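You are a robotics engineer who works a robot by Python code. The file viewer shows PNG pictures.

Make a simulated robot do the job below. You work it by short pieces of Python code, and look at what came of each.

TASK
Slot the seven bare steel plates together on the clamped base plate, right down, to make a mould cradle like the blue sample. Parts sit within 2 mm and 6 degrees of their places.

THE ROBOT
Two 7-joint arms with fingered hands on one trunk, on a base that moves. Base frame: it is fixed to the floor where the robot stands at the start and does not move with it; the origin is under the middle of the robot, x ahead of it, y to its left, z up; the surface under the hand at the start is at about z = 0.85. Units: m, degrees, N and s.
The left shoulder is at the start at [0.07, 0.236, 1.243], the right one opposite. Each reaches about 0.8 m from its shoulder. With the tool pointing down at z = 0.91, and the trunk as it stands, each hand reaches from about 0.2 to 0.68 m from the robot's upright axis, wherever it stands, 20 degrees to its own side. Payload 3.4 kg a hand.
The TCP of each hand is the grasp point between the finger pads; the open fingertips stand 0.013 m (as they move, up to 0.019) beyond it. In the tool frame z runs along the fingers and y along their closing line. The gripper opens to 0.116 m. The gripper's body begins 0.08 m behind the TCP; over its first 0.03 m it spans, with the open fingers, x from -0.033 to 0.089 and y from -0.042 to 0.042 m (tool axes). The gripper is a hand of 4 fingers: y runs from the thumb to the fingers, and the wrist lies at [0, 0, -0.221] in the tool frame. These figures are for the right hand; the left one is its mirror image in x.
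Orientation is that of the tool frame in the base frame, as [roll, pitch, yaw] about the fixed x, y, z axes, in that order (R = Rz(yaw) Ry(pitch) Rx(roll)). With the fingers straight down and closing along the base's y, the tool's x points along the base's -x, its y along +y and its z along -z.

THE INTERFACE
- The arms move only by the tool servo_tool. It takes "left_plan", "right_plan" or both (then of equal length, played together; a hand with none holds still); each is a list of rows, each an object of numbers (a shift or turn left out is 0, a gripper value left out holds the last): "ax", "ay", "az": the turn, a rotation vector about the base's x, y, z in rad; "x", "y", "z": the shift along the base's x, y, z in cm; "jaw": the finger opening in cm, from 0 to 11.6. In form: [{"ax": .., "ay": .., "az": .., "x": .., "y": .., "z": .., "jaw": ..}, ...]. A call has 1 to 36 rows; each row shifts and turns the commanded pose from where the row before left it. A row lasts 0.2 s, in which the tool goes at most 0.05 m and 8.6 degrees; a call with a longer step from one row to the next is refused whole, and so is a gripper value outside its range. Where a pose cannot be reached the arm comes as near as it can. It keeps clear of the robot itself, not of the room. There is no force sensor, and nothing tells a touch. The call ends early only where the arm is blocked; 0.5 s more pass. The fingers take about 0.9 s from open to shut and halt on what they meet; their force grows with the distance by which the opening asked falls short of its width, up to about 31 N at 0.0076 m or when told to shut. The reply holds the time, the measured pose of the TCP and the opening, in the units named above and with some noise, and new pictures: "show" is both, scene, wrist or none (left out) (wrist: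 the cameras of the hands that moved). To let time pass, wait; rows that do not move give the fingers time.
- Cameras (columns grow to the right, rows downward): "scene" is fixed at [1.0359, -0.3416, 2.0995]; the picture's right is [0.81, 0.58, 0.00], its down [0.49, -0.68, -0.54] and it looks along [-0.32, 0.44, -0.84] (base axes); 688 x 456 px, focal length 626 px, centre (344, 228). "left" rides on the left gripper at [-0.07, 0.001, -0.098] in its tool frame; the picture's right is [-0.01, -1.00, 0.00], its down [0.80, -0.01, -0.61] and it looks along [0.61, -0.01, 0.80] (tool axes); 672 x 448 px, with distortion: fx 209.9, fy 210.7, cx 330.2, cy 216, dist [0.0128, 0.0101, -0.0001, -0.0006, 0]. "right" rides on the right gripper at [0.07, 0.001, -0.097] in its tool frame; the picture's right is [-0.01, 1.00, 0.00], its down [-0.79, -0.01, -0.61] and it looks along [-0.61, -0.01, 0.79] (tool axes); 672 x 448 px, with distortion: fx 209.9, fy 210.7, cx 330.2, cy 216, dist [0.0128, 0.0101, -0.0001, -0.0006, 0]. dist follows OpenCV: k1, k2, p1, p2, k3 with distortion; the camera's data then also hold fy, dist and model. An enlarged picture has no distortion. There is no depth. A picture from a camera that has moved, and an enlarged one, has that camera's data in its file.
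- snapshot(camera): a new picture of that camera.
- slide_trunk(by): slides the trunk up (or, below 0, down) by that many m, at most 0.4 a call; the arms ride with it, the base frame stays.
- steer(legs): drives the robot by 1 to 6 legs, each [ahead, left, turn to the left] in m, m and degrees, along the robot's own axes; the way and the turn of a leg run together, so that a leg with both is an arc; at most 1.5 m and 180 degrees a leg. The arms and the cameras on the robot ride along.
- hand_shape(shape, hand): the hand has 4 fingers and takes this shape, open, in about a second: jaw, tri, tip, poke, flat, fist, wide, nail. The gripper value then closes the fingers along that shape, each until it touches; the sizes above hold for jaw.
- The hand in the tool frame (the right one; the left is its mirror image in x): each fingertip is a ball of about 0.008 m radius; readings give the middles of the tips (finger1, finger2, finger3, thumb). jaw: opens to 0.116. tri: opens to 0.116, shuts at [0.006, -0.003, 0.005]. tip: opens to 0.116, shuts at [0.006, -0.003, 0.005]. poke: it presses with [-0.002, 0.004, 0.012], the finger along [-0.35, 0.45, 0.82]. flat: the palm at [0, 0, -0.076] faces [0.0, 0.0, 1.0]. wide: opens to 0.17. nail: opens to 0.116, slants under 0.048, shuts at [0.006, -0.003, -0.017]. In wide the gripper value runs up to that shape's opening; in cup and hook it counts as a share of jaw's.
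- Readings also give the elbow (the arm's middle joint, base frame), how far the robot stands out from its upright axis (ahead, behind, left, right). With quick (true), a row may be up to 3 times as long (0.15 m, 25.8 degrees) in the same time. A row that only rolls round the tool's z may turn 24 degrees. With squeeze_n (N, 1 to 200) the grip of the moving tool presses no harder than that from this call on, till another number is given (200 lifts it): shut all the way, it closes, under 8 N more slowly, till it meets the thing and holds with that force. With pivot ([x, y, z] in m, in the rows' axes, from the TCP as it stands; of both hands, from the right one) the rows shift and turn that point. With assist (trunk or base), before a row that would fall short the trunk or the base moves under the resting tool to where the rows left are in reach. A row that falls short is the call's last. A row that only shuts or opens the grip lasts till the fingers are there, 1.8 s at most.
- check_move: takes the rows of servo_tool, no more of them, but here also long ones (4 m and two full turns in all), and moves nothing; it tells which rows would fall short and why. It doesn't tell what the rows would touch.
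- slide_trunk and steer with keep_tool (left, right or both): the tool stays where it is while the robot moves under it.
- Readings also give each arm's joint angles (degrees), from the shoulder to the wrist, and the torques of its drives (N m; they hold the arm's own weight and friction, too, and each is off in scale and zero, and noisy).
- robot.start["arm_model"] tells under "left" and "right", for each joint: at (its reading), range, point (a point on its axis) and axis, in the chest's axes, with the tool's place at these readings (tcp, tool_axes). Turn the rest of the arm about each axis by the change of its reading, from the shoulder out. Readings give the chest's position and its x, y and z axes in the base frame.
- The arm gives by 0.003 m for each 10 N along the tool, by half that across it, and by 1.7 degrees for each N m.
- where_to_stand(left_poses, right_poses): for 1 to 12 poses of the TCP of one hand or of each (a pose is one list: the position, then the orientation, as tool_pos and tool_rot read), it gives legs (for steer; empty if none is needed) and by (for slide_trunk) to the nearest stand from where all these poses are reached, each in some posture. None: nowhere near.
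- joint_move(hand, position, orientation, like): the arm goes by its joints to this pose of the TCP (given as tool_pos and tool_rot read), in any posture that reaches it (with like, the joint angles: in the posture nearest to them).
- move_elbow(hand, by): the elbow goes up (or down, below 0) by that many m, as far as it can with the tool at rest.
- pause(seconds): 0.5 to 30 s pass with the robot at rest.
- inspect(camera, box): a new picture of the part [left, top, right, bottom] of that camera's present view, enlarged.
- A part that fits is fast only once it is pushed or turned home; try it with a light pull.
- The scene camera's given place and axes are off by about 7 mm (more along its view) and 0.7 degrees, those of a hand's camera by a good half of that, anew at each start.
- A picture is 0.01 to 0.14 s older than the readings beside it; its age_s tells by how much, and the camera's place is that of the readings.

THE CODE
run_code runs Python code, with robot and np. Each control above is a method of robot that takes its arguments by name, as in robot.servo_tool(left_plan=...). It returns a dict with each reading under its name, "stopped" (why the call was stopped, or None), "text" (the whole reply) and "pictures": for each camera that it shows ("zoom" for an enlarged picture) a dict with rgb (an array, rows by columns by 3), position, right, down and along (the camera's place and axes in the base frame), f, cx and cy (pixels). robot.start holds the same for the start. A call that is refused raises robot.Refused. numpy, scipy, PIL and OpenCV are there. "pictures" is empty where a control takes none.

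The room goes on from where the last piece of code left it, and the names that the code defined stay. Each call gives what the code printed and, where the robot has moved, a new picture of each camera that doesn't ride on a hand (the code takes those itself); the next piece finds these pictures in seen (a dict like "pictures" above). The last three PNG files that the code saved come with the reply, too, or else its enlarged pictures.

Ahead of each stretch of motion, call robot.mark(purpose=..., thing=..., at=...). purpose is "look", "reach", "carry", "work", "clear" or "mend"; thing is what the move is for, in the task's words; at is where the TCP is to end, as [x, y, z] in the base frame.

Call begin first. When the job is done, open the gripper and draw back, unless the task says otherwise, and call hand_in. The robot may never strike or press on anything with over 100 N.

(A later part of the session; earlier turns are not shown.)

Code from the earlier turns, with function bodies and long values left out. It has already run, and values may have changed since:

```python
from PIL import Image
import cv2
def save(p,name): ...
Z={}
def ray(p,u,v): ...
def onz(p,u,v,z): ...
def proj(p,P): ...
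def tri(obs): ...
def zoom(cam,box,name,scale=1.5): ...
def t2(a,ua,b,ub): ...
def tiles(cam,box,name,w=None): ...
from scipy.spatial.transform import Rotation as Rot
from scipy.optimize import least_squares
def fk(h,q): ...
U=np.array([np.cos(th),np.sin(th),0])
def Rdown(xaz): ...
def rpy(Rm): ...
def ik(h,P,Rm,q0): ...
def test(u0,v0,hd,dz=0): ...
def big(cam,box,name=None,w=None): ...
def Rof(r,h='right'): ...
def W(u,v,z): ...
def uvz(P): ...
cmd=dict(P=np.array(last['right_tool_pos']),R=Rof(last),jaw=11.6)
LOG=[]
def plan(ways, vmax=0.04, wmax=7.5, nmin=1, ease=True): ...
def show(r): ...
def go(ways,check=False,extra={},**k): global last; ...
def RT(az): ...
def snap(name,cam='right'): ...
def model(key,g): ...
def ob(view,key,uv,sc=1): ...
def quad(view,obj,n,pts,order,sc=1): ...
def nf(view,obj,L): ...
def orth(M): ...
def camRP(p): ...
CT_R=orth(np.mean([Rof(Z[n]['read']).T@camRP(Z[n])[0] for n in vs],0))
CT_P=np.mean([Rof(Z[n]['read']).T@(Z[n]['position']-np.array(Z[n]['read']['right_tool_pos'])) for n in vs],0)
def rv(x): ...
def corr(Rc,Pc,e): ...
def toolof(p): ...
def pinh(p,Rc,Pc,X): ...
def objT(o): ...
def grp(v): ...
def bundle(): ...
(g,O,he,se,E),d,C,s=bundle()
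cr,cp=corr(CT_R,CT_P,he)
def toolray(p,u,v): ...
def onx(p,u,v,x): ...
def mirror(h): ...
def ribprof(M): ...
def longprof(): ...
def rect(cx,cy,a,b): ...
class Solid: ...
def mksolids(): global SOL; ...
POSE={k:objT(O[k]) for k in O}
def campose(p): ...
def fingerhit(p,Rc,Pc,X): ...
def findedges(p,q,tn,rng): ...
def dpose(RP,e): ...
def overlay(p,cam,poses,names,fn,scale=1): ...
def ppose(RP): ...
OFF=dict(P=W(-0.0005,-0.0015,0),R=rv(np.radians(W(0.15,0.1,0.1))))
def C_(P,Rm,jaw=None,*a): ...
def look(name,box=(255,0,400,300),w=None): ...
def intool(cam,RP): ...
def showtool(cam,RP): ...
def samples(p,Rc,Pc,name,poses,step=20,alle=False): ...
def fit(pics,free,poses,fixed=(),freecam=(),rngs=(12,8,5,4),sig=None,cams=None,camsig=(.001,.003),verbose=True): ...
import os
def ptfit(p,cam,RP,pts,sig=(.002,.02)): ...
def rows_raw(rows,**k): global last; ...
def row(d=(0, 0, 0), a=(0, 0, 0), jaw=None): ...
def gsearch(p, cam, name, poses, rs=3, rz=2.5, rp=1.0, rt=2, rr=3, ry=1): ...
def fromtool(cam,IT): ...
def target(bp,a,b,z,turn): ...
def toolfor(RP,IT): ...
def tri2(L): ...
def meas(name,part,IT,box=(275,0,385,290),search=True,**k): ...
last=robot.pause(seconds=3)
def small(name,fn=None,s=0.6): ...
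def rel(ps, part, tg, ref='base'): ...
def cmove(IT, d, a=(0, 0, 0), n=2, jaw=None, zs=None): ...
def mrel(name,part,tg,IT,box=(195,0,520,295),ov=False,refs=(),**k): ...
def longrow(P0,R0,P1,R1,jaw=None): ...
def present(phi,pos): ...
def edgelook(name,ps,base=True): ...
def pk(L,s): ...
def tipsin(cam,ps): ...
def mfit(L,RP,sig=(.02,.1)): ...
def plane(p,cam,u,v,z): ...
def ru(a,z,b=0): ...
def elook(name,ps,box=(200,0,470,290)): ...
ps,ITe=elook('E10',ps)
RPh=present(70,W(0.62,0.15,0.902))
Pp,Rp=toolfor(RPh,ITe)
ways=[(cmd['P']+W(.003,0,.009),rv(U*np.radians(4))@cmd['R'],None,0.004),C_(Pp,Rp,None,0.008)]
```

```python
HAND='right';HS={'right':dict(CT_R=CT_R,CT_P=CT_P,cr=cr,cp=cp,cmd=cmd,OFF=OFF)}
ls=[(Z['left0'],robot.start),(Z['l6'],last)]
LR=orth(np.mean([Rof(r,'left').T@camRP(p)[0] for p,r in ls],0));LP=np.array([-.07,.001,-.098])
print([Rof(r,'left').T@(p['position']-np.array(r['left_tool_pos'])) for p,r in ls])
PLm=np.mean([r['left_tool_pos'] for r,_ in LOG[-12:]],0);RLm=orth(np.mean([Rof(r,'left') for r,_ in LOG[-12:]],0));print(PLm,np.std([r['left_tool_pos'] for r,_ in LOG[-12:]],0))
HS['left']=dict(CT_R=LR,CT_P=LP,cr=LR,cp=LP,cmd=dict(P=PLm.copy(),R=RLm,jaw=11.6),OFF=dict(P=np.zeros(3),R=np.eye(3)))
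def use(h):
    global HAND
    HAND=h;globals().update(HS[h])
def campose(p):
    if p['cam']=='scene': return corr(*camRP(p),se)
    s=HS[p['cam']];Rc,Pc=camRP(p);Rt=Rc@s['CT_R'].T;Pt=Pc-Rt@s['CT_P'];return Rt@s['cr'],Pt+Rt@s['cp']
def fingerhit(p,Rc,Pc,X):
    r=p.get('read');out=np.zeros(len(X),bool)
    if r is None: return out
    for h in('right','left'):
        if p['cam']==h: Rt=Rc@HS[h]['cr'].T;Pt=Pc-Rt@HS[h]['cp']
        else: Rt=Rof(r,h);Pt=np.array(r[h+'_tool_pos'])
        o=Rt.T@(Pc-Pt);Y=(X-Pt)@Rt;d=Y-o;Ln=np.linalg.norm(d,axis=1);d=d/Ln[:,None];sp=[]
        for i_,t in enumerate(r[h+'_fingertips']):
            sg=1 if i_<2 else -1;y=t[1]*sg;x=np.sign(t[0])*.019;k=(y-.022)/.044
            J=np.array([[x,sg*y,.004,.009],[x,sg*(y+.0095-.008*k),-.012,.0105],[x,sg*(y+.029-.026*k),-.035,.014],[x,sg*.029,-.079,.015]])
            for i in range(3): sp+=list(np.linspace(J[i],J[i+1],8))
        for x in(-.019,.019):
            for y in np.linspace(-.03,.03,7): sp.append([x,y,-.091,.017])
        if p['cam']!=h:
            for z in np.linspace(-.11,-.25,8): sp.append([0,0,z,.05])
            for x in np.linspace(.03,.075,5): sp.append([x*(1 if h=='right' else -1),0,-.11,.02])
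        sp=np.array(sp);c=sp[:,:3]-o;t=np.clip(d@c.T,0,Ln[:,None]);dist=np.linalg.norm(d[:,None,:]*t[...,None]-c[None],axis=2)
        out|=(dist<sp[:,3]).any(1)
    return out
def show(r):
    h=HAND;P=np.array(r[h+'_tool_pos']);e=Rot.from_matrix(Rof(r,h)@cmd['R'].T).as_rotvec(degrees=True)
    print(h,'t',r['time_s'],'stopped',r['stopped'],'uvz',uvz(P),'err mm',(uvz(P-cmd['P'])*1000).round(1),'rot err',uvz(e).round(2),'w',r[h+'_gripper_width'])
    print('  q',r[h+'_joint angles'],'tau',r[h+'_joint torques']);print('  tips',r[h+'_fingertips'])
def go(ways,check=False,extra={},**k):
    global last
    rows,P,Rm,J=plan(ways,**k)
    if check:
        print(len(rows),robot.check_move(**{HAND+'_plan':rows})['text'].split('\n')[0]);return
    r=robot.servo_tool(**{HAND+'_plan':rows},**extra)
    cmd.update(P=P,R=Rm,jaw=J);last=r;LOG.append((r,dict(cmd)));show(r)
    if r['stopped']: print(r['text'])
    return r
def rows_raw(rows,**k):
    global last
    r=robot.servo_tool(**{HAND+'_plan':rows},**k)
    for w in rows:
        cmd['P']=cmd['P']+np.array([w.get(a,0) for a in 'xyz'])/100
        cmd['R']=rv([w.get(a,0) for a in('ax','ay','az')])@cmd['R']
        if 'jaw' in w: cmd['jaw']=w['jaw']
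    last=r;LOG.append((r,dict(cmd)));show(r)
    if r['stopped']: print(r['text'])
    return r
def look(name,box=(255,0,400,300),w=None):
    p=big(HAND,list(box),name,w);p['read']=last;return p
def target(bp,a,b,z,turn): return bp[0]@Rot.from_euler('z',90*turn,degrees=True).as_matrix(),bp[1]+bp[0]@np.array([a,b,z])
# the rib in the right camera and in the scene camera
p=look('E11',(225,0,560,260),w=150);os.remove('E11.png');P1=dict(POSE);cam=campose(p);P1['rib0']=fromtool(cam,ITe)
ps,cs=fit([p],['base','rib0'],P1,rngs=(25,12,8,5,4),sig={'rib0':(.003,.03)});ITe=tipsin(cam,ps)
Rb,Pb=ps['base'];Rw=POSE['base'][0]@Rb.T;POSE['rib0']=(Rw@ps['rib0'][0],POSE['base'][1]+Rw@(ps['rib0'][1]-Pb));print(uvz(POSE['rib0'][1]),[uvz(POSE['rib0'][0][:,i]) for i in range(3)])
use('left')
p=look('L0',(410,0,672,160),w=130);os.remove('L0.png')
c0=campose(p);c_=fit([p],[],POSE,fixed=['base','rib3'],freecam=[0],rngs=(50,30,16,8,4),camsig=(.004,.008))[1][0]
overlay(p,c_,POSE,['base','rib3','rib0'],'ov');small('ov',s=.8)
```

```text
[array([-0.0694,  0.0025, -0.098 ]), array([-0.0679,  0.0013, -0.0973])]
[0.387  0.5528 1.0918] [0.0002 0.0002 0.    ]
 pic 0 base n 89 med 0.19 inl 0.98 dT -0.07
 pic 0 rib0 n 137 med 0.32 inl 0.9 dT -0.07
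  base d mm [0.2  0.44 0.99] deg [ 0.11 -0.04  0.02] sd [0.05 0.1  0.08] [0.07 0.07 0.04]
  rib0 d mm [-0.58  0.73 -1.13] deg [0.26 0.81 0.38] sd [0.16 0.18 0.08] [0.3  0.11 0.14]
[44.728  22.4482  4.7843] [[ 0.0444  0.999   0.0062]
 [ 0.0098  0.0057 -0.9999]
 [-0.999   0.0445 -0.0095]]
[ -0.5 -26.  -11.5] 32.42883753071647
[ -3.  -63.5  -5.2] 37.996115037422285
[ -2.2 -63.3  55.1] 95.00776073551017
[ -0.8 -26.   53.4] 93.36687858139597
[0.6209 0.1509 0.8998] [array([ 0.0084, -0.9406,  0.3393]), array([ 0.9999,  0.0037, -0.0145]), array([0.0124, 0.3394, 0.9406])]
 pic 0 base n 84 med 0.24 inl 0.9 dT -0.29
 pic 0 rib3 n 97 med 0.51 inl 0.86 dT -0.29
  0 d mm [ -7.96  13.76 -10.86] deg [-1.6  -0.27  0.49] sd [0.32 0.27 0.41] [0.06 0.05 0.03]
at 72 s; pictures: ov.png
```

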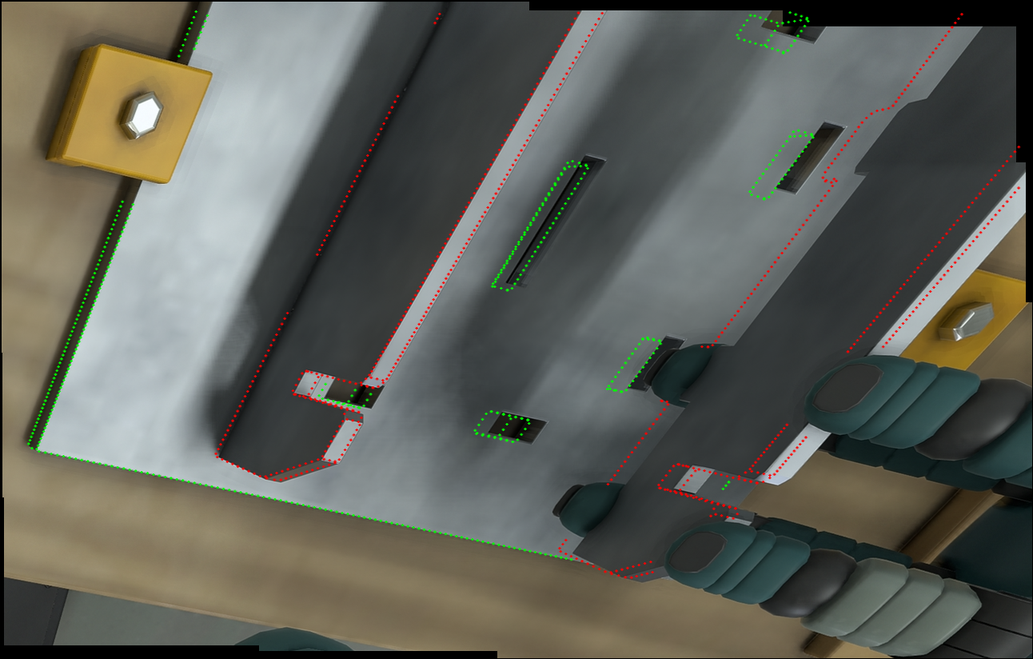

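```python
def camfit(p,cam,L,sig=(.004,.008)):
    X=np.array([q[0] for q in L]);uv=np.array([q[1] for q in L],float)-.5
    s=least_squares(lambda x:np.r_[(pinh(p,*dpose(cam,x),X)-uv).ravel()/2,x/np.repeat(sig,3)],np.zeros(6),x_scale=1e-3);print((s.fun[:-6]*2).round(1),s.x[:3]*1e3,np.degrees(s.x[3:]));return dpose(cam,s.x)
bw=lambda n,a,b:POSE['base'][0]@model(('base',n,a,b),g)+POSE['base'][1]
c1=camfit(p,c0,pk([(bw('cor',-1,1),(38,451)),(bw('M',1,1),(585,155)),(bw('M',1,-1),(606,160)),(bw('B',1,-1),(546,420)),(bw('B',-1,-1),(529,444)),(bw('H',1,1),(824,122)),(bw('H',1,-1),(846,127)),(bw('H',-1,-1),(796,193))],.8))
c_=fit([p],[],POSE,fixed=['base','rib3'],freecam=[0],cams=[c1],rngs=(8,5,4),camsig=(.003,.006))[1][0]
overlay(p,c_,POSE,['base','rib3','rib0'],'ov');small('ov',s=.8)
print(RLm.T@(c_[1]-PLm),Rot.from_matrix(LR.T@RLm.T@c_[0]).as_rotvec(degrees=True))
HS['left'].update(cr=RLm.T@c_[0],cp=RLm.T@(c_[1]-PLm));use('left')
ps,cs=fit([p,Z['E11']],['rib0'],POSE,cams=[c_,fit([Z['E11']],[],POSE,fixed=['base'],freecam=[0],rngs=(20,8,4))[1][0]],rngs=(10,6,4));POSE['rib0']=ps['rib0']
```

```text
[-1.8 -0.8 -0.3  0.7 -0.1  1.2  0.9  0.2  2.5 -2.   0.5 -0.5 -0.8  0.3 -0.9  0.3] [-3.2243  2.2508 -6.202 ] [0.1635 0.6025 0.1016]
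 pic 0 base n 114 med 0.19 inl 0.96 dT -0.05
 pic 0 rib3 n 133 med 0.26 inl 0.87 dT -0.05
  0 d mm [-2.54 -0.09 -2.1 ] deg [-0.12 -0.4   0.1 ] sd [0.26 0.16 0.23] [0.03 0.04 0.03]
[-0.0638  0.0042 -0.089 ] [-0.146  -0.1476 -0.2473]
 pic 0 base n 89 med 0.16 inl 0.98 dT 0.0
  0 d mm [-0.18 -0.3  -0.78] deg [-0.09  0.03 -0.01] sd [0.1  0.09 0.16] [0.05 0.05 0.04]
 pic 0 rib0 n 116 med 0.22 inl 0.97 dT -0.02
 pic 1 rib0 n 137 med 0.52 inl 0.84 dT -0.18
  rib0 d mm [ 0.31 -0.88  0.23] deg [ 0.21 -0.18 -0.48] sd [0.05 0.05 0.03] [0.07 0.04 0.06]
at 72 s; pictures: ov.png
```

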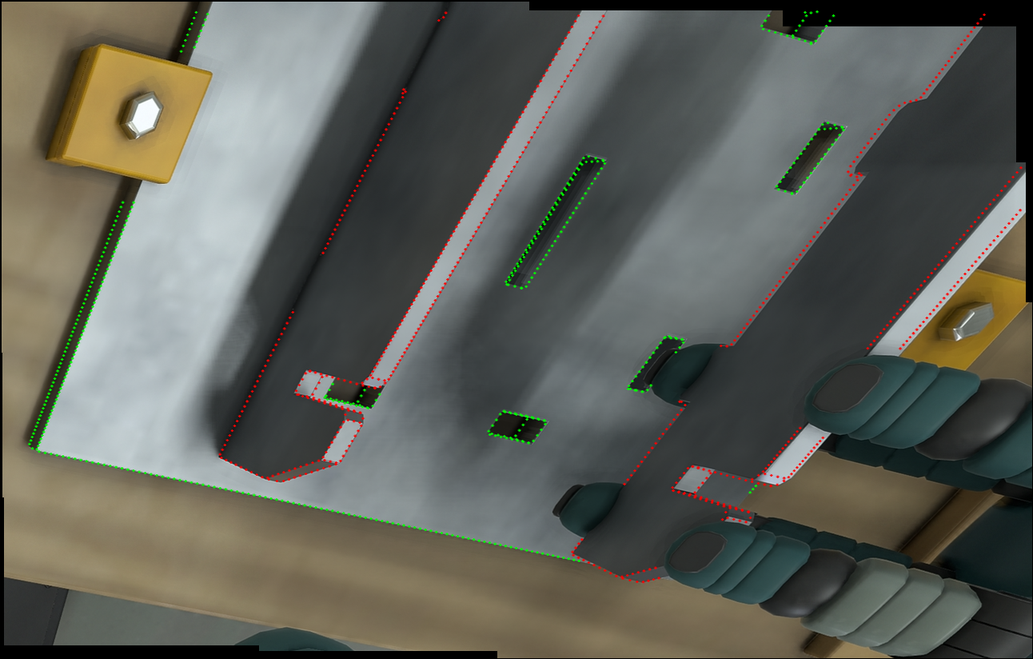

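```python
Rp0,Pp0=POSE['rib0'];print(uvz(Pp0),[uvz(Rp0[:,i]) for i in range(3)])
Rn=np.array([[0,-1,0],[-1,0,0],[0,0,-1.]]);Rl=Rp0@Rn.T;Pl=Pp0+Rp0@np.array([0,.021,.039])
ways=[(Pl+Rp0[:,2]*.085+W(-.01,.02,0),Rl,2.6),(Pl+Rp0[:,2]*.05,Rl,None,0.02)]
go(ways,check=True)
robot.mark(purpose='mend',thing='fallen outer rib plate',at=[float(x) for x in Pl])
go(ways)
p=look('L1',(200,0,520,290),w=130);c0=campose(p)
c_=fit([p],[],POSE,fixed=['base'],freecam=[0],rngs=(40,25,16,8,4),camsig=(.003,.006))[1][0]
overlay(p,c_,POSE,['base','rib3','rib0'],'ov');os.remove('L1.png')
im=np.array(Image.open('ov.png'))
for t in last['left_fingertips']:
    X=np.array(t);q_=pinh(p,cr,cp,X)[0];cv2.circle(im,(int(q_[0]),int(q_[1])),int(p['f']*.008/((X-cp)@cr[:,2])),(255,255,0),1)
Image.fromarray(im).save('ov.png');small('ov',s=.75)
```

```text
[0.6212 0.15   0.9   ] [array([-0.0006, -0.9419,  0.3359]), array([ 0.9999, -0.0047, -0.0113]), array([0.0122, 0.3359, 0.9418])]
11 every row is in reach
left t 75.5 stopped None uvz [0.6426 0.1793 0.9852] err mm [-0.7 -0.5  1.6] rot err [ 0.03 -0.15  0.17] w 0.0248
  q [69.8, 16.7, -75.6, 92.0, -99.8, 81.4, -27.9] tau [14.26, -0.48, 6.74, 2.19, 0.12, -0.22, 0.03]
  tips [[-0.0194, 0.0198, 0.0043], [0.0189, 0.0206, 0.005], [0.0182, -0.0202, 0.0054], [-0.0185, -0.0213, 0.0045]]
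 pic 0 base n 145 med 0.17 inl 0.88 dT 0.0
  0 d mm [-0.7   1.88  0.58] deg [-0.12 -0.21  0.24] sd [0.22 0.33 0.21] [0.09 0.06 0.02]
at 76 s; pictures: scene, ov.png
```

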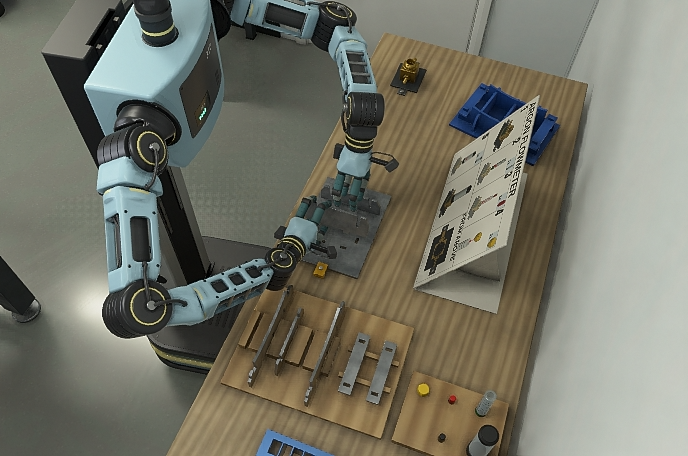

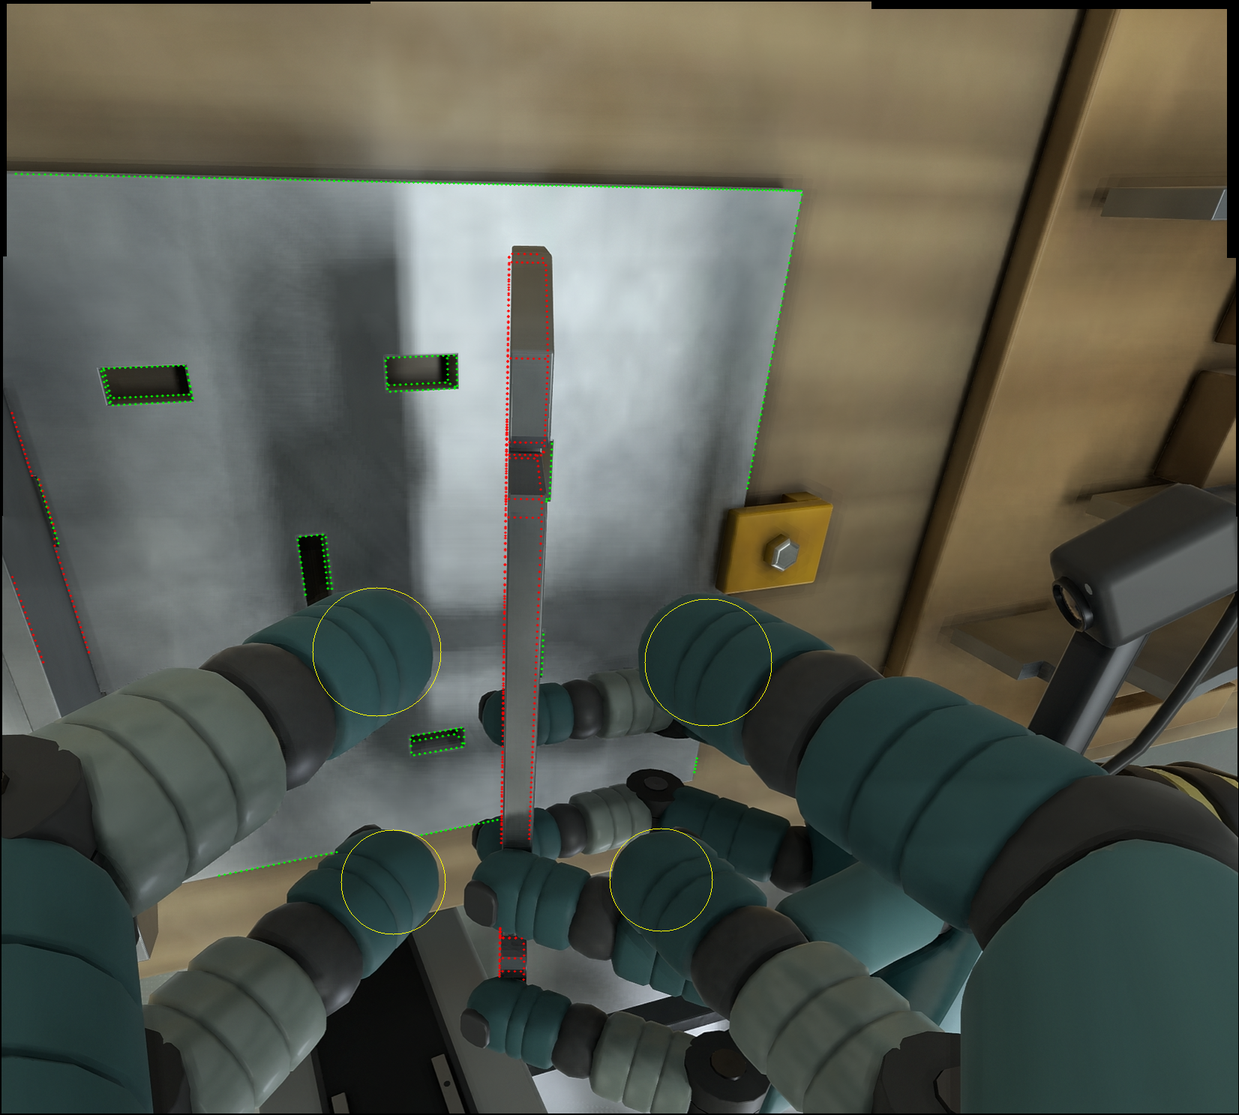

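```python
ps,cs=fit([p],['rib0'],POSE,cams=[c_],rngs=(12,8,5,4));showtool(c_,ps['rib0'])
IT=intool(c_,ps['rib0']);Rt=c_[0]@cr.T;Pt=c_[1]-Rt@cp
Rp0,Pp0=ps['rib0'];Rl=Rp0@Rn.T;Pl=Pp0+Rp0@np.array([0,.020,.038])
dR_=Rl@Rt.T;dP_=Pl-Pt;print(uvz(dP_)*1000,np.degrees(Rot.from_matrix(dR_).as_rotvec()))
P=cmd['P']+dP_;Rm=dR_@cmd['R']
go([(P+Rp0[:,2]*.028,Rm,1.8,0.012),(P,Rm,None,0.008)])
p=look('L2',(250,0,420,290));cam=campose(p);P1=dict(POSE);P1['rib0']=fromtool(cam,(Rn,np.array([.020,0,.038])))
P1['rib0']=gsearch(p,cam,'rib0',P1,rs=2,rz=2,rp=.75,rt=2,rr=1.5,ry=.6)
ps,cs=fit([p],['rib0'],P1,rngs=(6,5,4));showtool(cam,ps['rib0']);IT=intool(cam,ps['rib0'])
overlay(p,cam,ps,['rib0'],'ov');os.remove('L2.png');small('ov',s=.6)
zoom('scene',[290,175,390,255],'s_h',1.5);
```

```text
pic 0 rib0 n 185 med 0.2 inl 0.88 dT 0.2
  rib0 d mm [ 1.23 -0.3   0.82] deg [-0.13 -0.34  0.04] sd [0.04 0.06 0.07] [0.07 0.05 0.04]
in tool: pos mm [18.37  0.92 88.03] rot dev deg (tool axes) [0.18 0.05 0.17]
[  1.3866 -15.862  -47.4901] [-0.1676 -0.0603 -0.1791]
left t 77.4 stopped None uvz [0.6422 0.1643 0.9376] err mm [-2.5  0.4  1.5] rot err [ 0.21 -0.04  0.25] w 0.0172
  q [66.1, 13.7, -79.1, 87.4, -103.5, 76.5, -29.6] tau [13.29, -1.15, 6.36, 1.84, -0.01, -0.33, 0.0]
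  tips [[-0.0189, 0.0168, 0.0043], [0.0197, 0.016, 0.0043], [0.0188, -0.0164, 0.0053], [-0.0192, -0.0173, 0.0051]]
gsearch [ 0.85  0.6   0.5  -0.25  0.   -0.2 ] 0.61 0.81
 pic 0 rib0 n 198 med 0.17 inl 0.96 dT 0.06
  rib0 d mm [-0.03  0.18  0.64] deg [ 0.07  0.17 -0.04] sd [0.03 0.09 0.19] [0.06 0.06 0.04]
in tool: pos mm [19.61 -0.89 36.83] rot dev deg (tool axes) [-0.07  0.43  0.18]
at 77 s; pictures: scene, ov.png, s_h.png
```

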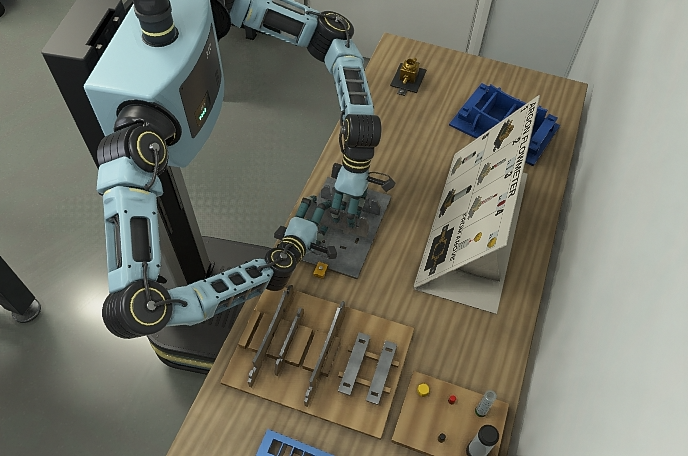

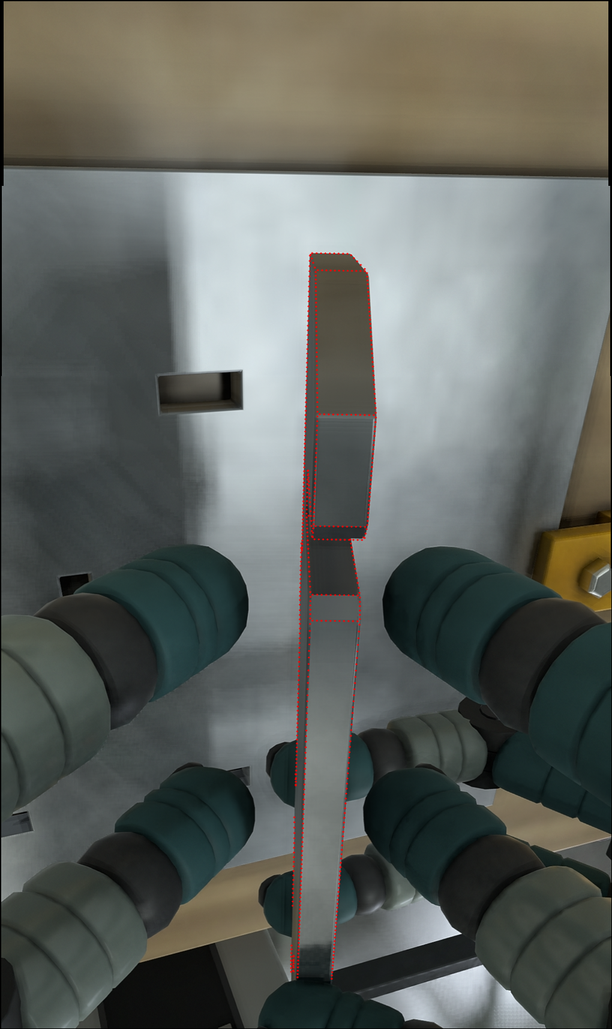

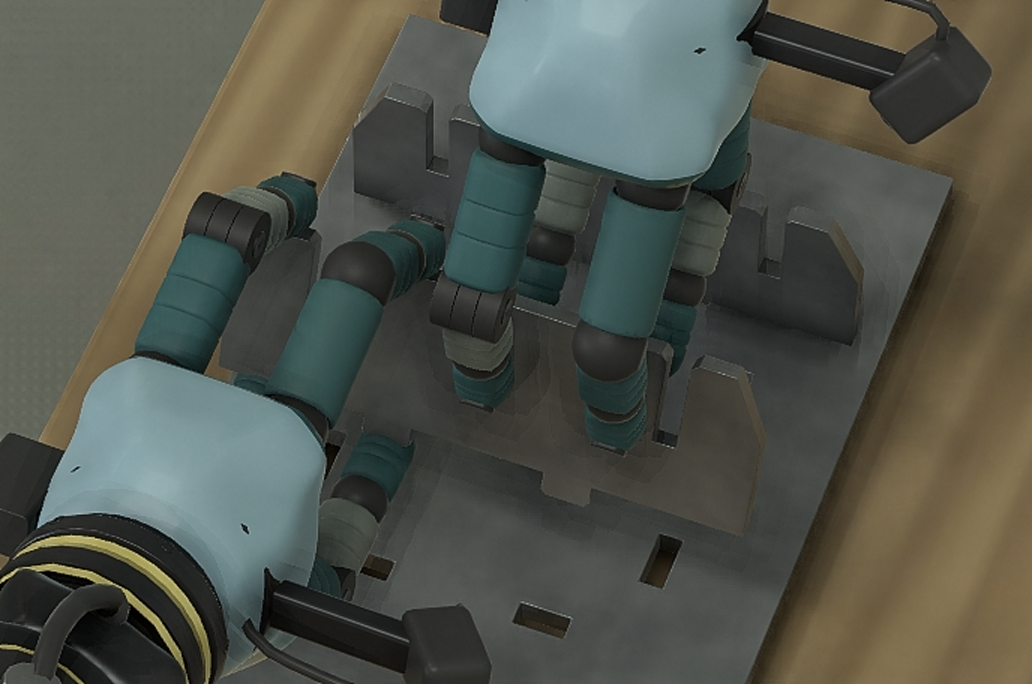

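```python
d=uvz(cmd['R'][:,1])*-1.2
rows_raw([row(d),row(),row(),dict(jaw=0)])
print(last['right_gripper_width'],last['right_fingertips'])
```

```text
left t 79.1 stopped None uvz [0.6438 0.1618 0.9374] err mm [-0.9 -0.9  0.9] rot err [ 0.21 -0.14  0.25] w 0.0007
  q [66.2, 13.5, -79.2, 87.1, -103.6, 76.4, -29.6] tau [13.67, -0.98, 6.7, 2.17, 0.01, -0.19, 0.13]
  tips [[-0.0194, 0.0088, 0.0044], [0.0191, 0.0073, 0.0042], [0.0195, -0.0071, 0.0036], [-0.0189, -0.0056, 0.0036]]
0.0484 [[0.019, 0.0351, 0.0052], [-0.0189, 0.0273, 0.005], [-0.0183, -0.033, 0.0036], [0.019, -0.0311, 0.0039]]
at 79 s; pictures: scene
```

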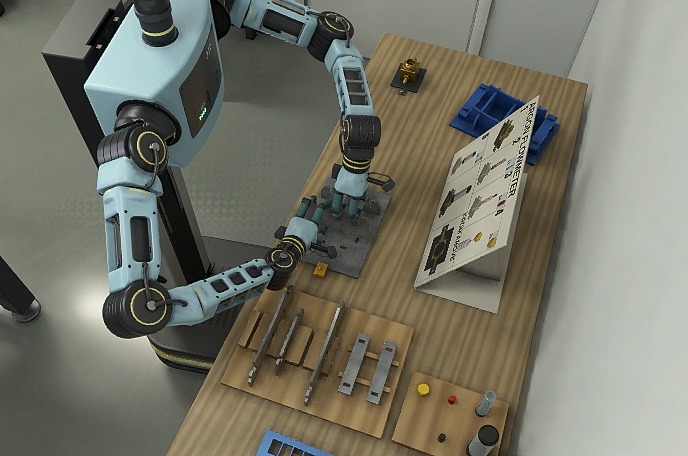

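```python
use('right');b=-uvz(cmd['R'][:,2])
robot.mark(purpose='clear',thing='fallen outer rib plate',at=[float(x) for x in cmd['P']-cmd['R'][:,2]*.045])
rows_raw([row(jaw=5.4),row(jaw=6.2),row(jaw=7.0),row(),row(b*8),row(b*17+[0,0,3]),row(b*20+[0,0,8])])
use('left');show(last)
p=look('L3',(280,30,390,290));cam=campose(p);P1=dict(POSE);P1['rib0']=fromtool(cam,(IT[0],IT[1]+[0,.001,-.001]))
P1['rib0']=gsearch(p,cam,'rib0',P1,rs=2,rz=2.5,rp=2.5,rt=2,rr=2.5,ry=1)
ps,cs=fit([p],['rib0'],P1,rngs=(6,5,4));showtool(cam,ps['rib0']);IT=intool(cam,ps['rib0'])
overlay(p,cam,ps,['rib0'],'ov');os.remove('L3.png');small('ov',s=.6)
```

```text
right t 82.7 stopped None uvz [0.572  0.1149 0.9494] err mm [-2.   0.6  0.7] rot err [-0.17 -0.22 -0.1 ] w 0.0696
  q [30.6, 78.0, -70.9, 120.2, -24.7, 28.5, -110.7] tau [8.12, 3.77, 5.82, 2.0, 0.33, 0.34, 0.0]
  tips [[0.0194, 0.0433, 0.0044], [-0.0195, 0.0428, 0.0058], [-0.019, -0.0422, 0.0048], [0.0184, -0.043, 0.004]]
left t 82.7 stopped None uvz [0.6431 0.1624 0.9358] err mm [-1.6 -0.4 -0.7] rot err [ 0.21 -0.24  0.35] w 0.001
  q [66.1, 13.5, -79.2, 87.2, -103.7, 76.3, -29.5] tau [14.92, -1.76, 7.82, 3.05, 0.29, -0.46, 0.1]
  tips [[-0.0194, 0.0088, 0.0044], [0.0191, 0.0073, 0.0042], [0.0195, -0.0071, 0.0036], [-0.0189, -0.0056, 0.0036]]
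gsearch [-1.25 -0.6  -0.5   0.25  1.    1.  ] 0.61 0.8
 pic 0 rib0 n 210 med 0.44 inl 0.99 dT 0.12
  rib0 d mm [-0.03  0.    0.45] deg [-0.24  0.11  0.04] sd [0.03 0.08 0.19] [0.07 0.06 0.03]
in tool: pos mm [20.07  1.91 35.9 ] rot dev deg (tool axes) [-0.83  0.27 -0.88]
at 83 s; pictures: scene, ov.png
```

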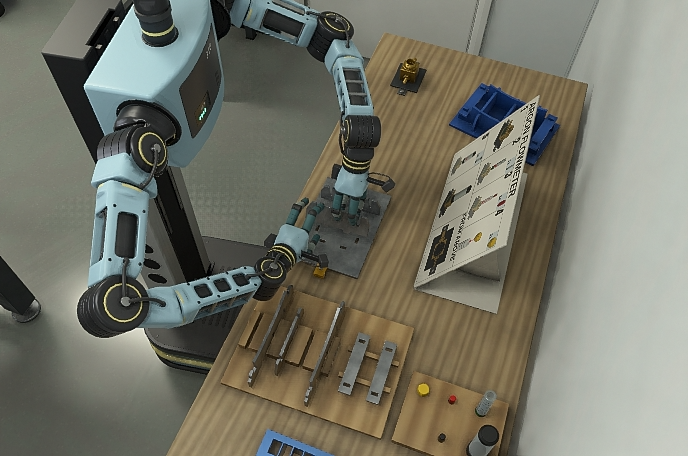

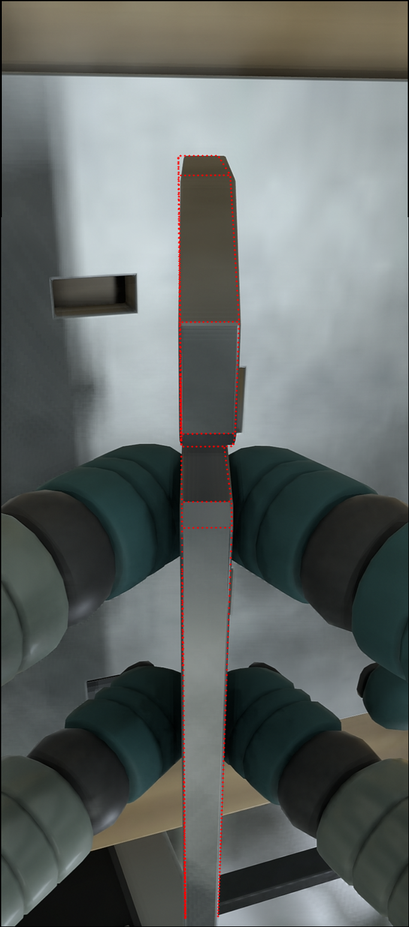

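```python
use('right');POSE.pop('rib0',None)
OFF['P']=W(-0.0008,-0.001,0.001);OFF['R']=rv(np.radians(W(-0.1,0.3,0.1)))
c2=uvz(POSE['rib2'][1]);Rg=RT(271.38)
Rm=Rot.from_matrix(Rg@cmd['R'].T).as_rotvec();Rmid=rv(Rm*.35)@cmd['R']
ways=[(W(0.585,0.02,1.0),Rmid,4.0),C_(W(c2[0],c2[1]+.015,0.975),Rg,1.2),C_(W(c2[0],c2[1]+.002,0.932),Rg,None,0.02)]
go(ways,check=True)
robot.mark(purpose='reach',thing='middle rib plate',at=[float(x) for x in W(c2[0],c2[1],0.932)])
go(ways)
use('left');OFF['P']=W(-0.0013,-0.0005,0.0);OFF['R']=rv(np.radians(W(0.2,-0.15,0.3)))
Ph,Rh=toolfor(target(POSE['base'],0,-.060,.014,-1),IT);print(uvz(Ph))
robot.mark(purpose='carry',thing='first outer rib plate',at=[float(x) for x in Ph-[0,0,.014]])
go([C_(Ph+[0,0,.008],Rh,None,0.008),C_(Ph,Rh,None,0.005)],wmax=3.5)
IT,dP,dR=mrel('H2','rib0',(0,-.060,0,-1),IT,box=(130,0,470,295),ov=True)
```

```text
18 every row is in reach
right t 87.2 stopped None uvz [ 0.6298 -0.1391  0.9322] err mm [ 0.6 -1.1  1.2] rot err [ 0.1   0.3  -0.08] w 0.012
  q [11.5, 84.8, -26.1, 119.2, -101.7, 79.7, 40.0] tau [8.57, 5.0, 7.06, 1.38, 0.02, 0.15, -0.04]
  tips [[0.0196, 0.0138, 0.0031], [-0.0197, 0.0145, 0.0052], [-0.02, -0.0133, 0.005], [0.0192, -0.0138, 0.0051]]
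[0.6422 0.1269 0.9068]
left t 89.6 stopped None uvz [0.6414 0.1276 0.906 ] err mm [-2.   0.3 -0.8] rot err [ 0.24 -0.18  0.26] w 0.0009
  q [70.8, -6.2, -88.6, 69.1, -109.0, 85.5, -24.7] tau [14.24, -1.63, 7.13, 2.05, 0.03, -0.09, 0.04]
  tips [[-0.0194, 0.0088, 0.0044], [0.0191, 0.0073, 0.0042], [0.0195, -0.0071, 0.0036], [-0.0189, -0.0056, 0.0036]]
gsearch [ 0.2  -0.   -0.25  0.    0.   -0.4 ] 0.73 0.78
 pic 0 base n 193 med 0.6 inl 0.71 dT 0.16
 pic 0 rib0 n 240 med 0.33 inl 0.99 dT 0.16
  base d mm [-0.01 -0.02  0.02] deg [0.02 0.   0.  ] sd [0.02 0.05 0.06] [0.05 0.04 0.01]
  rib0 d mm [-0.04 -0.31 -0.24] deg [-0.42 -0.05  0.07] sd [0.03 0.05 0.19] [0.06 0.06 0.02]
in tool: pos mm [20.11  1.41 36.4 ] rot dev deg (tool axes) [-0.41  0.22 -0.55]
REL rib0 pos [-1.22 -0.3  11.52] rot [-0.57 -0.14 -0.28]
at 90 s; pictures: scene, ov.png
```

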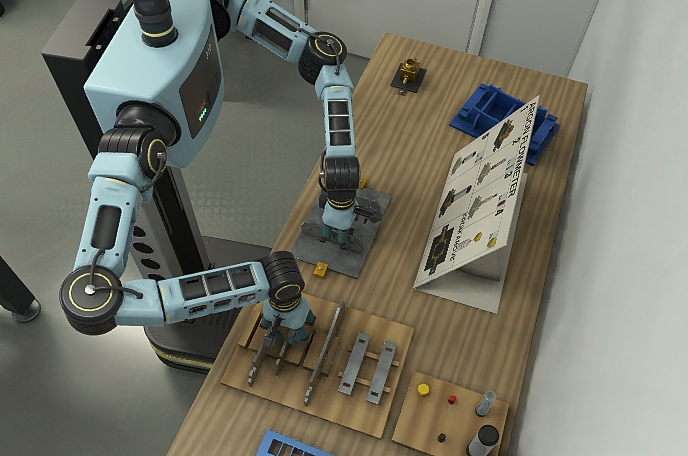

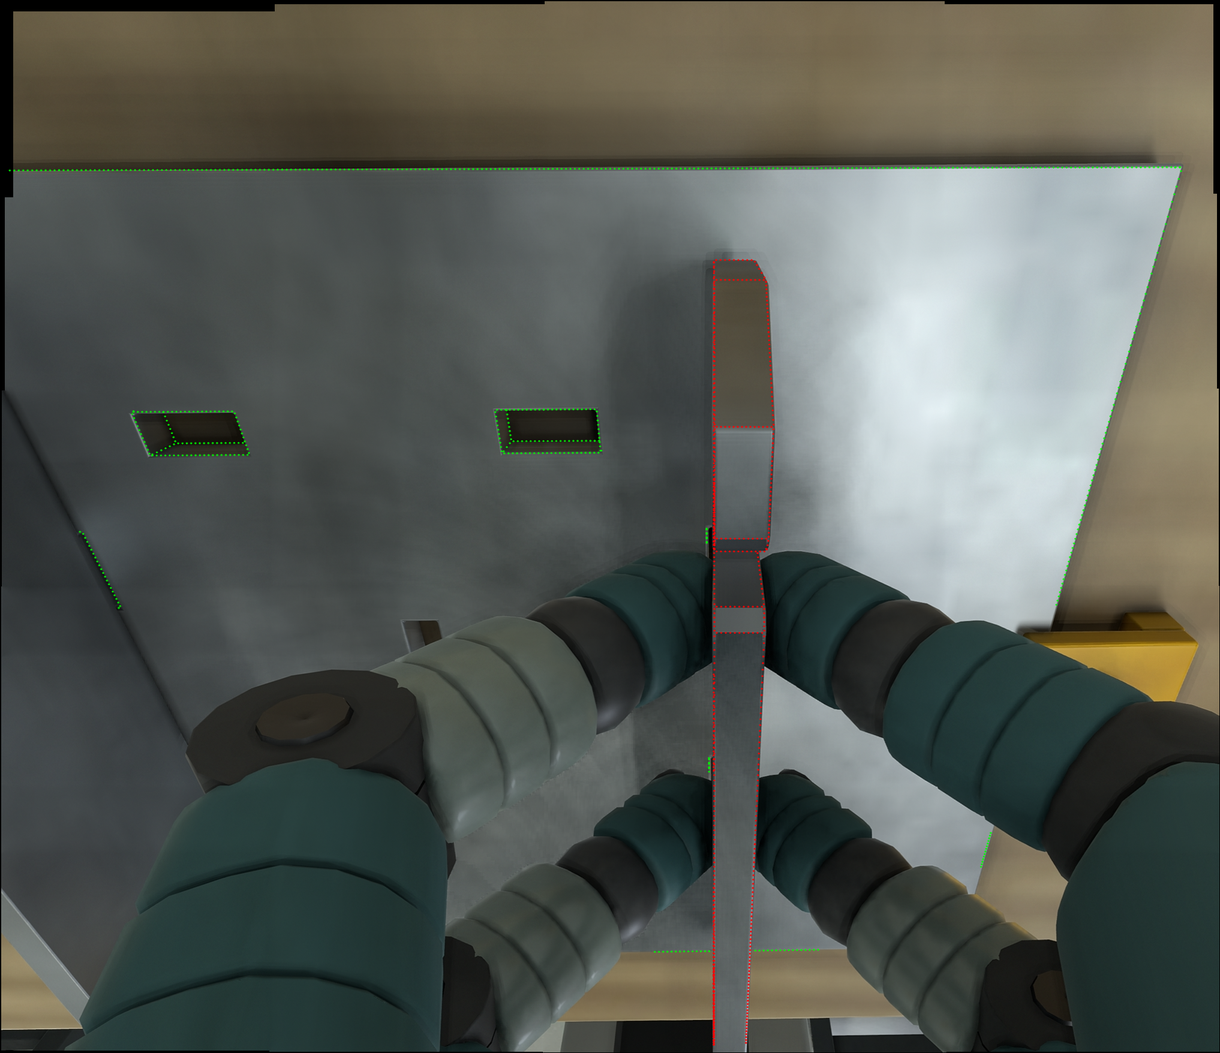

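```python
cmove(IT,(1.1,0.3,0),(0.35,0.1,0.25),zs=[-1,-2.3])
IT,dP,dR=mrel('H2b','rib0',(0,-.060,0,-1),IT,box=(130,0,470,295))
zoom('scene',[300,222,372,270],'s_h',1.5);
```

```text
left t 91.3 stopped None uvz [0.6434 0.1267 0.9042] err mm [-1.3 -0.9  0.7] rot err [-0.21 -0.28  0.  ] w 0.0009
  q [70.7, -6.4, -88.7, 68.6, -109.0, 85.2, -25.0] tau [14.62, -2.11, 7.01, 2.46, 0.05, -0.09, 0.11]
  tips [[-0.0194, 0.0088, 0.0044], [0.0191, 0.0073, 0.0042], [0.0195, -0.0071, 0.0036], [-0.0192, -0.006, 0.0045]]
gsearch [-0.1 -0.   0.   0.   0.  -0.2] 0.72 0.76
 pic 0 base n 186 med 0.59 inl 0.69 dT 0.15
 pic 0 rib0 n 240 med 0.28 inl 1.0 dT 0.15
  base d mm [ 0.   -0.02  0.02] deg [ 0.02  0.01 -0.  ] sd [0.02 0.05 0.08] [0.07 0.05 0.01]
  rib0 d mm [-0.01 -0.15 -0.01] deg [-0.06  0.    0.19] sd [0.03 0.05 0.19] [0.06 0.06 0.02]
in tool: pos mm [20.11  1.36 36.41] rot dev deg (tool axes) [-0.35  0.22 -0.54]
REL rib0 pos [-0.18 -0.52  9.48] rot [-0.81 -0.15 -0.28]
at 91 s; pictures: scene, s_h.png
```

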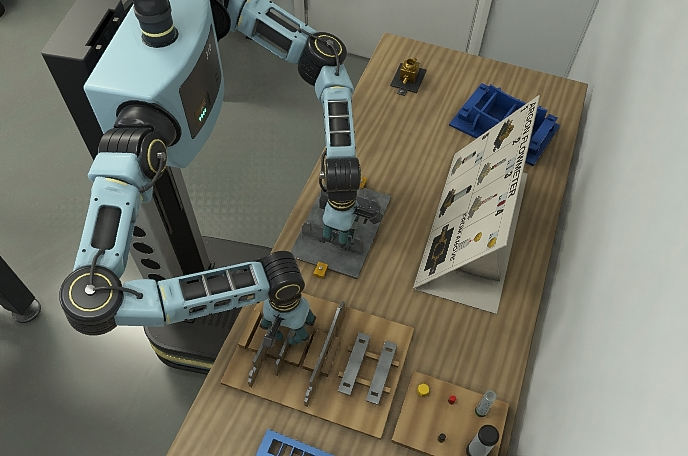

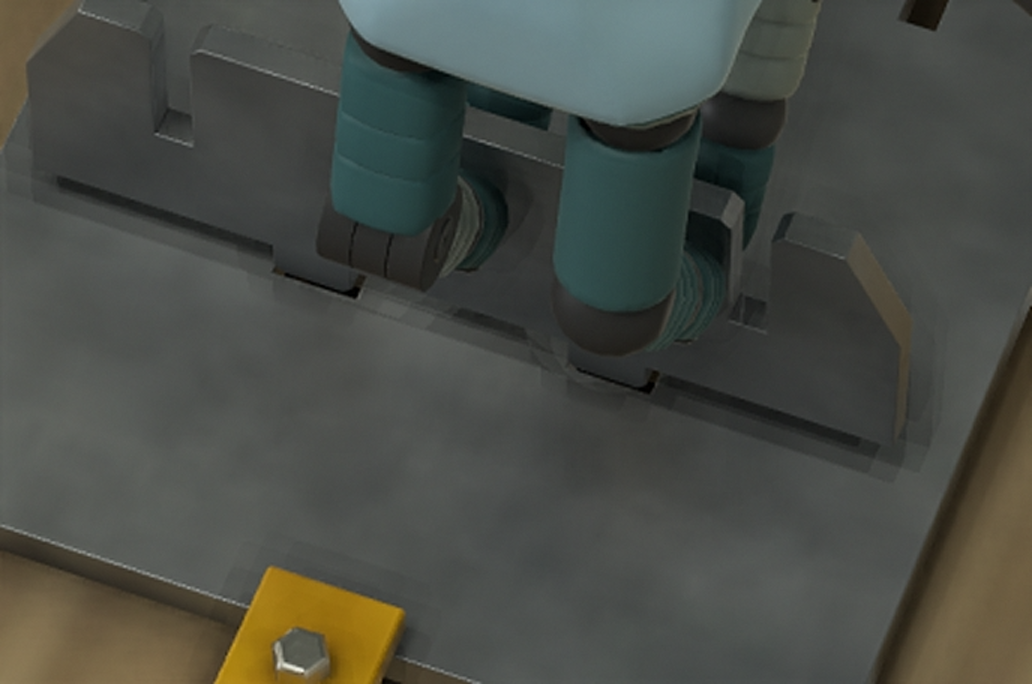

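```python
cmove(IT,(0.1,0.55,0),(0,0,0.1),zs=[0,-1.4,-2])
IT,dP,dR=mrel('H2c','rib0',(0,-.060,0,-1),IT,box=(130,0,470,295))
zoom('scene',[300,222,372,270],'s_h',1.5);
```

```text
left t 92.3 stopped None uvz [0.6436 0.1275 0.901 ] err mm [-1.2 -0.6  0.9] rot err [-0.21 -0.28 -0.1 ] w 0.0009
  q [70.4, -6.3, -89.0, 68.3, -109.2, 84.8, -25.2] tau [14.2, -2.89, 6.52, 1.94, -0.04, -0.06, 0.08]
  tips [[-0.0194, 0.0088, 0.0044], [0.0191, 0.0073, 0.0042], [0.0195, -0.0071, 0.0036], [-0.0197, -0.006, 0.0039]]
gsearch [-0.1 -0.   0.   0.   0.  -0.2] 0.73 0.75
 pic 0 base n 190 med 0.66 inl 0.74 dT 0.13
 pic 0 rib0 n 241 med 0.44 inl 0.99 dT 0.13
  base d mm [-0. -0. -0.] deg [-0. -0.  0.] sd [0.02 0.05 0.07] [0.06 0.04 0.01]
  rib0 d mm [-0.01 -0.15  0.01] deg [-0.03  0.02  0.24] sd [0.03 0.05 0.19] [0.06 0.06 0.02]
in tool: pos mm [20.12  1.3  36.39] rot dev deg (tool axes) [-0.31  0.23 -0.58]
REL rib0 pos [0.28 0.29 5.89] rot [-0.82 -0.1  -0.23]
at 92 s; pictures: scene, s_h.png
```

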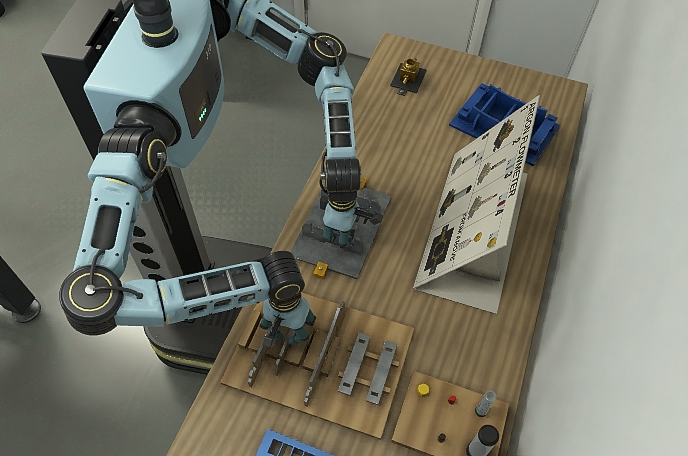

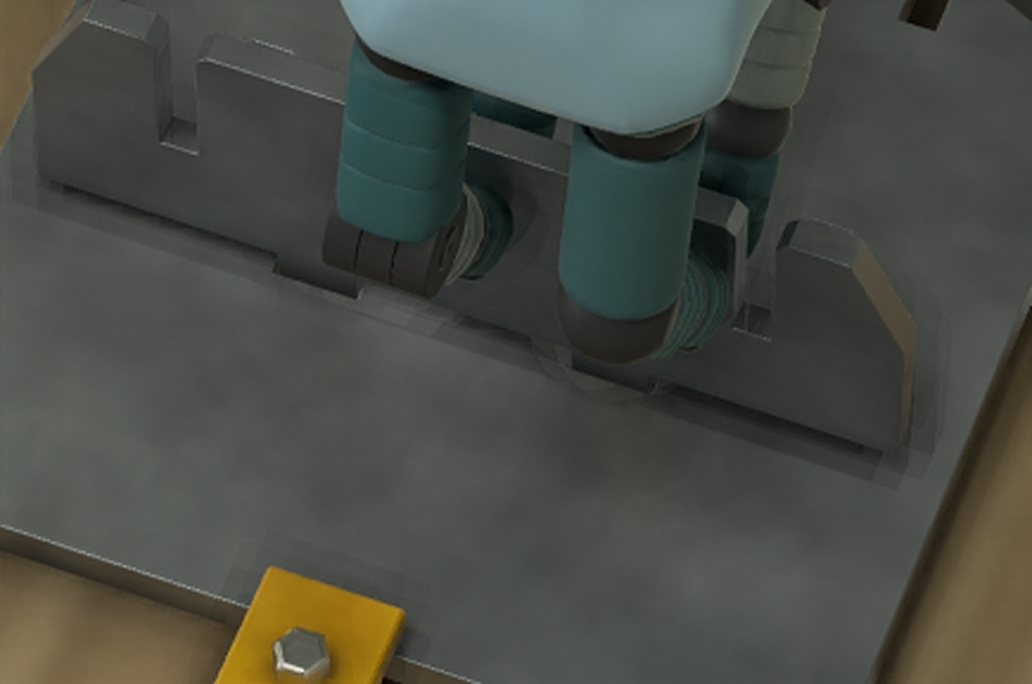

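```python
robot.mark(purpose='work',thing='first outer rib plate',at=[float(x) for x in W(0.6435,0.1275,0.895)])
cmove(IT,(-0.2,-0.1,0),(0,0,0),zs=[-2,-2.3,-2,-1.2])
IT,dP,dR=mrel('H2d','rib0',(0,-.060,0,-1),IT,box=(130,0,470,295))
zoom('scene',[300,222,372,270],'s_h',1.5);
```

```text
left t 93.3 stopped None uvz [0.6422 0.1278 0.8957] err mm [-2.3 -0.2  3.1] rot err [-0.21 -0.28  0.  ] w 0.0003
  q [70.0, -6.6, -89.3, 67.5, -109.4, 84.2, -25.5] tau [11.67, -2.28, 4.63, 1.27, 0.04, 0.06, -0.04]
  tips [[-0.0191, 0.0076, 0.0042], [0.0191, 0.0073, 0.0042], [0.0195, -0.0071, 0.0036], [-0.019, -0.0072, 0.0042]]
gsearch [ 0.05 -0.   -0.25  0.    0.   -0.4 ] 0.73 0.74
 pic 0 base n 202 med 0.56 inl 0.74 dT 0.1
 pic 0 rib0 n 221 med 0.41 inl 0.95 dT 0.1
  base d mm [ 0.   -0.    0.01] deg [ 0.01  0.01 -0.  ] sd [0.02 0.04 0.04] [0.04 0.03 0.01]
  rib0 d mm [-0.14 -0.05  0.36] deg [0.1  0.26 0.25] sd [0.03 0.05 0.19] [0.07 0.06 0.03]
in tool: pos mm [20.26  1.2  36.28] rot dev deg (tool axes) [-0.4   0.49 -0.43]
REL rib0 pos [ 0.01 -0.23  1.36] rot [-0.63  0.15 -0.31]
at 93 s; pictures: scene, s_h.png
```

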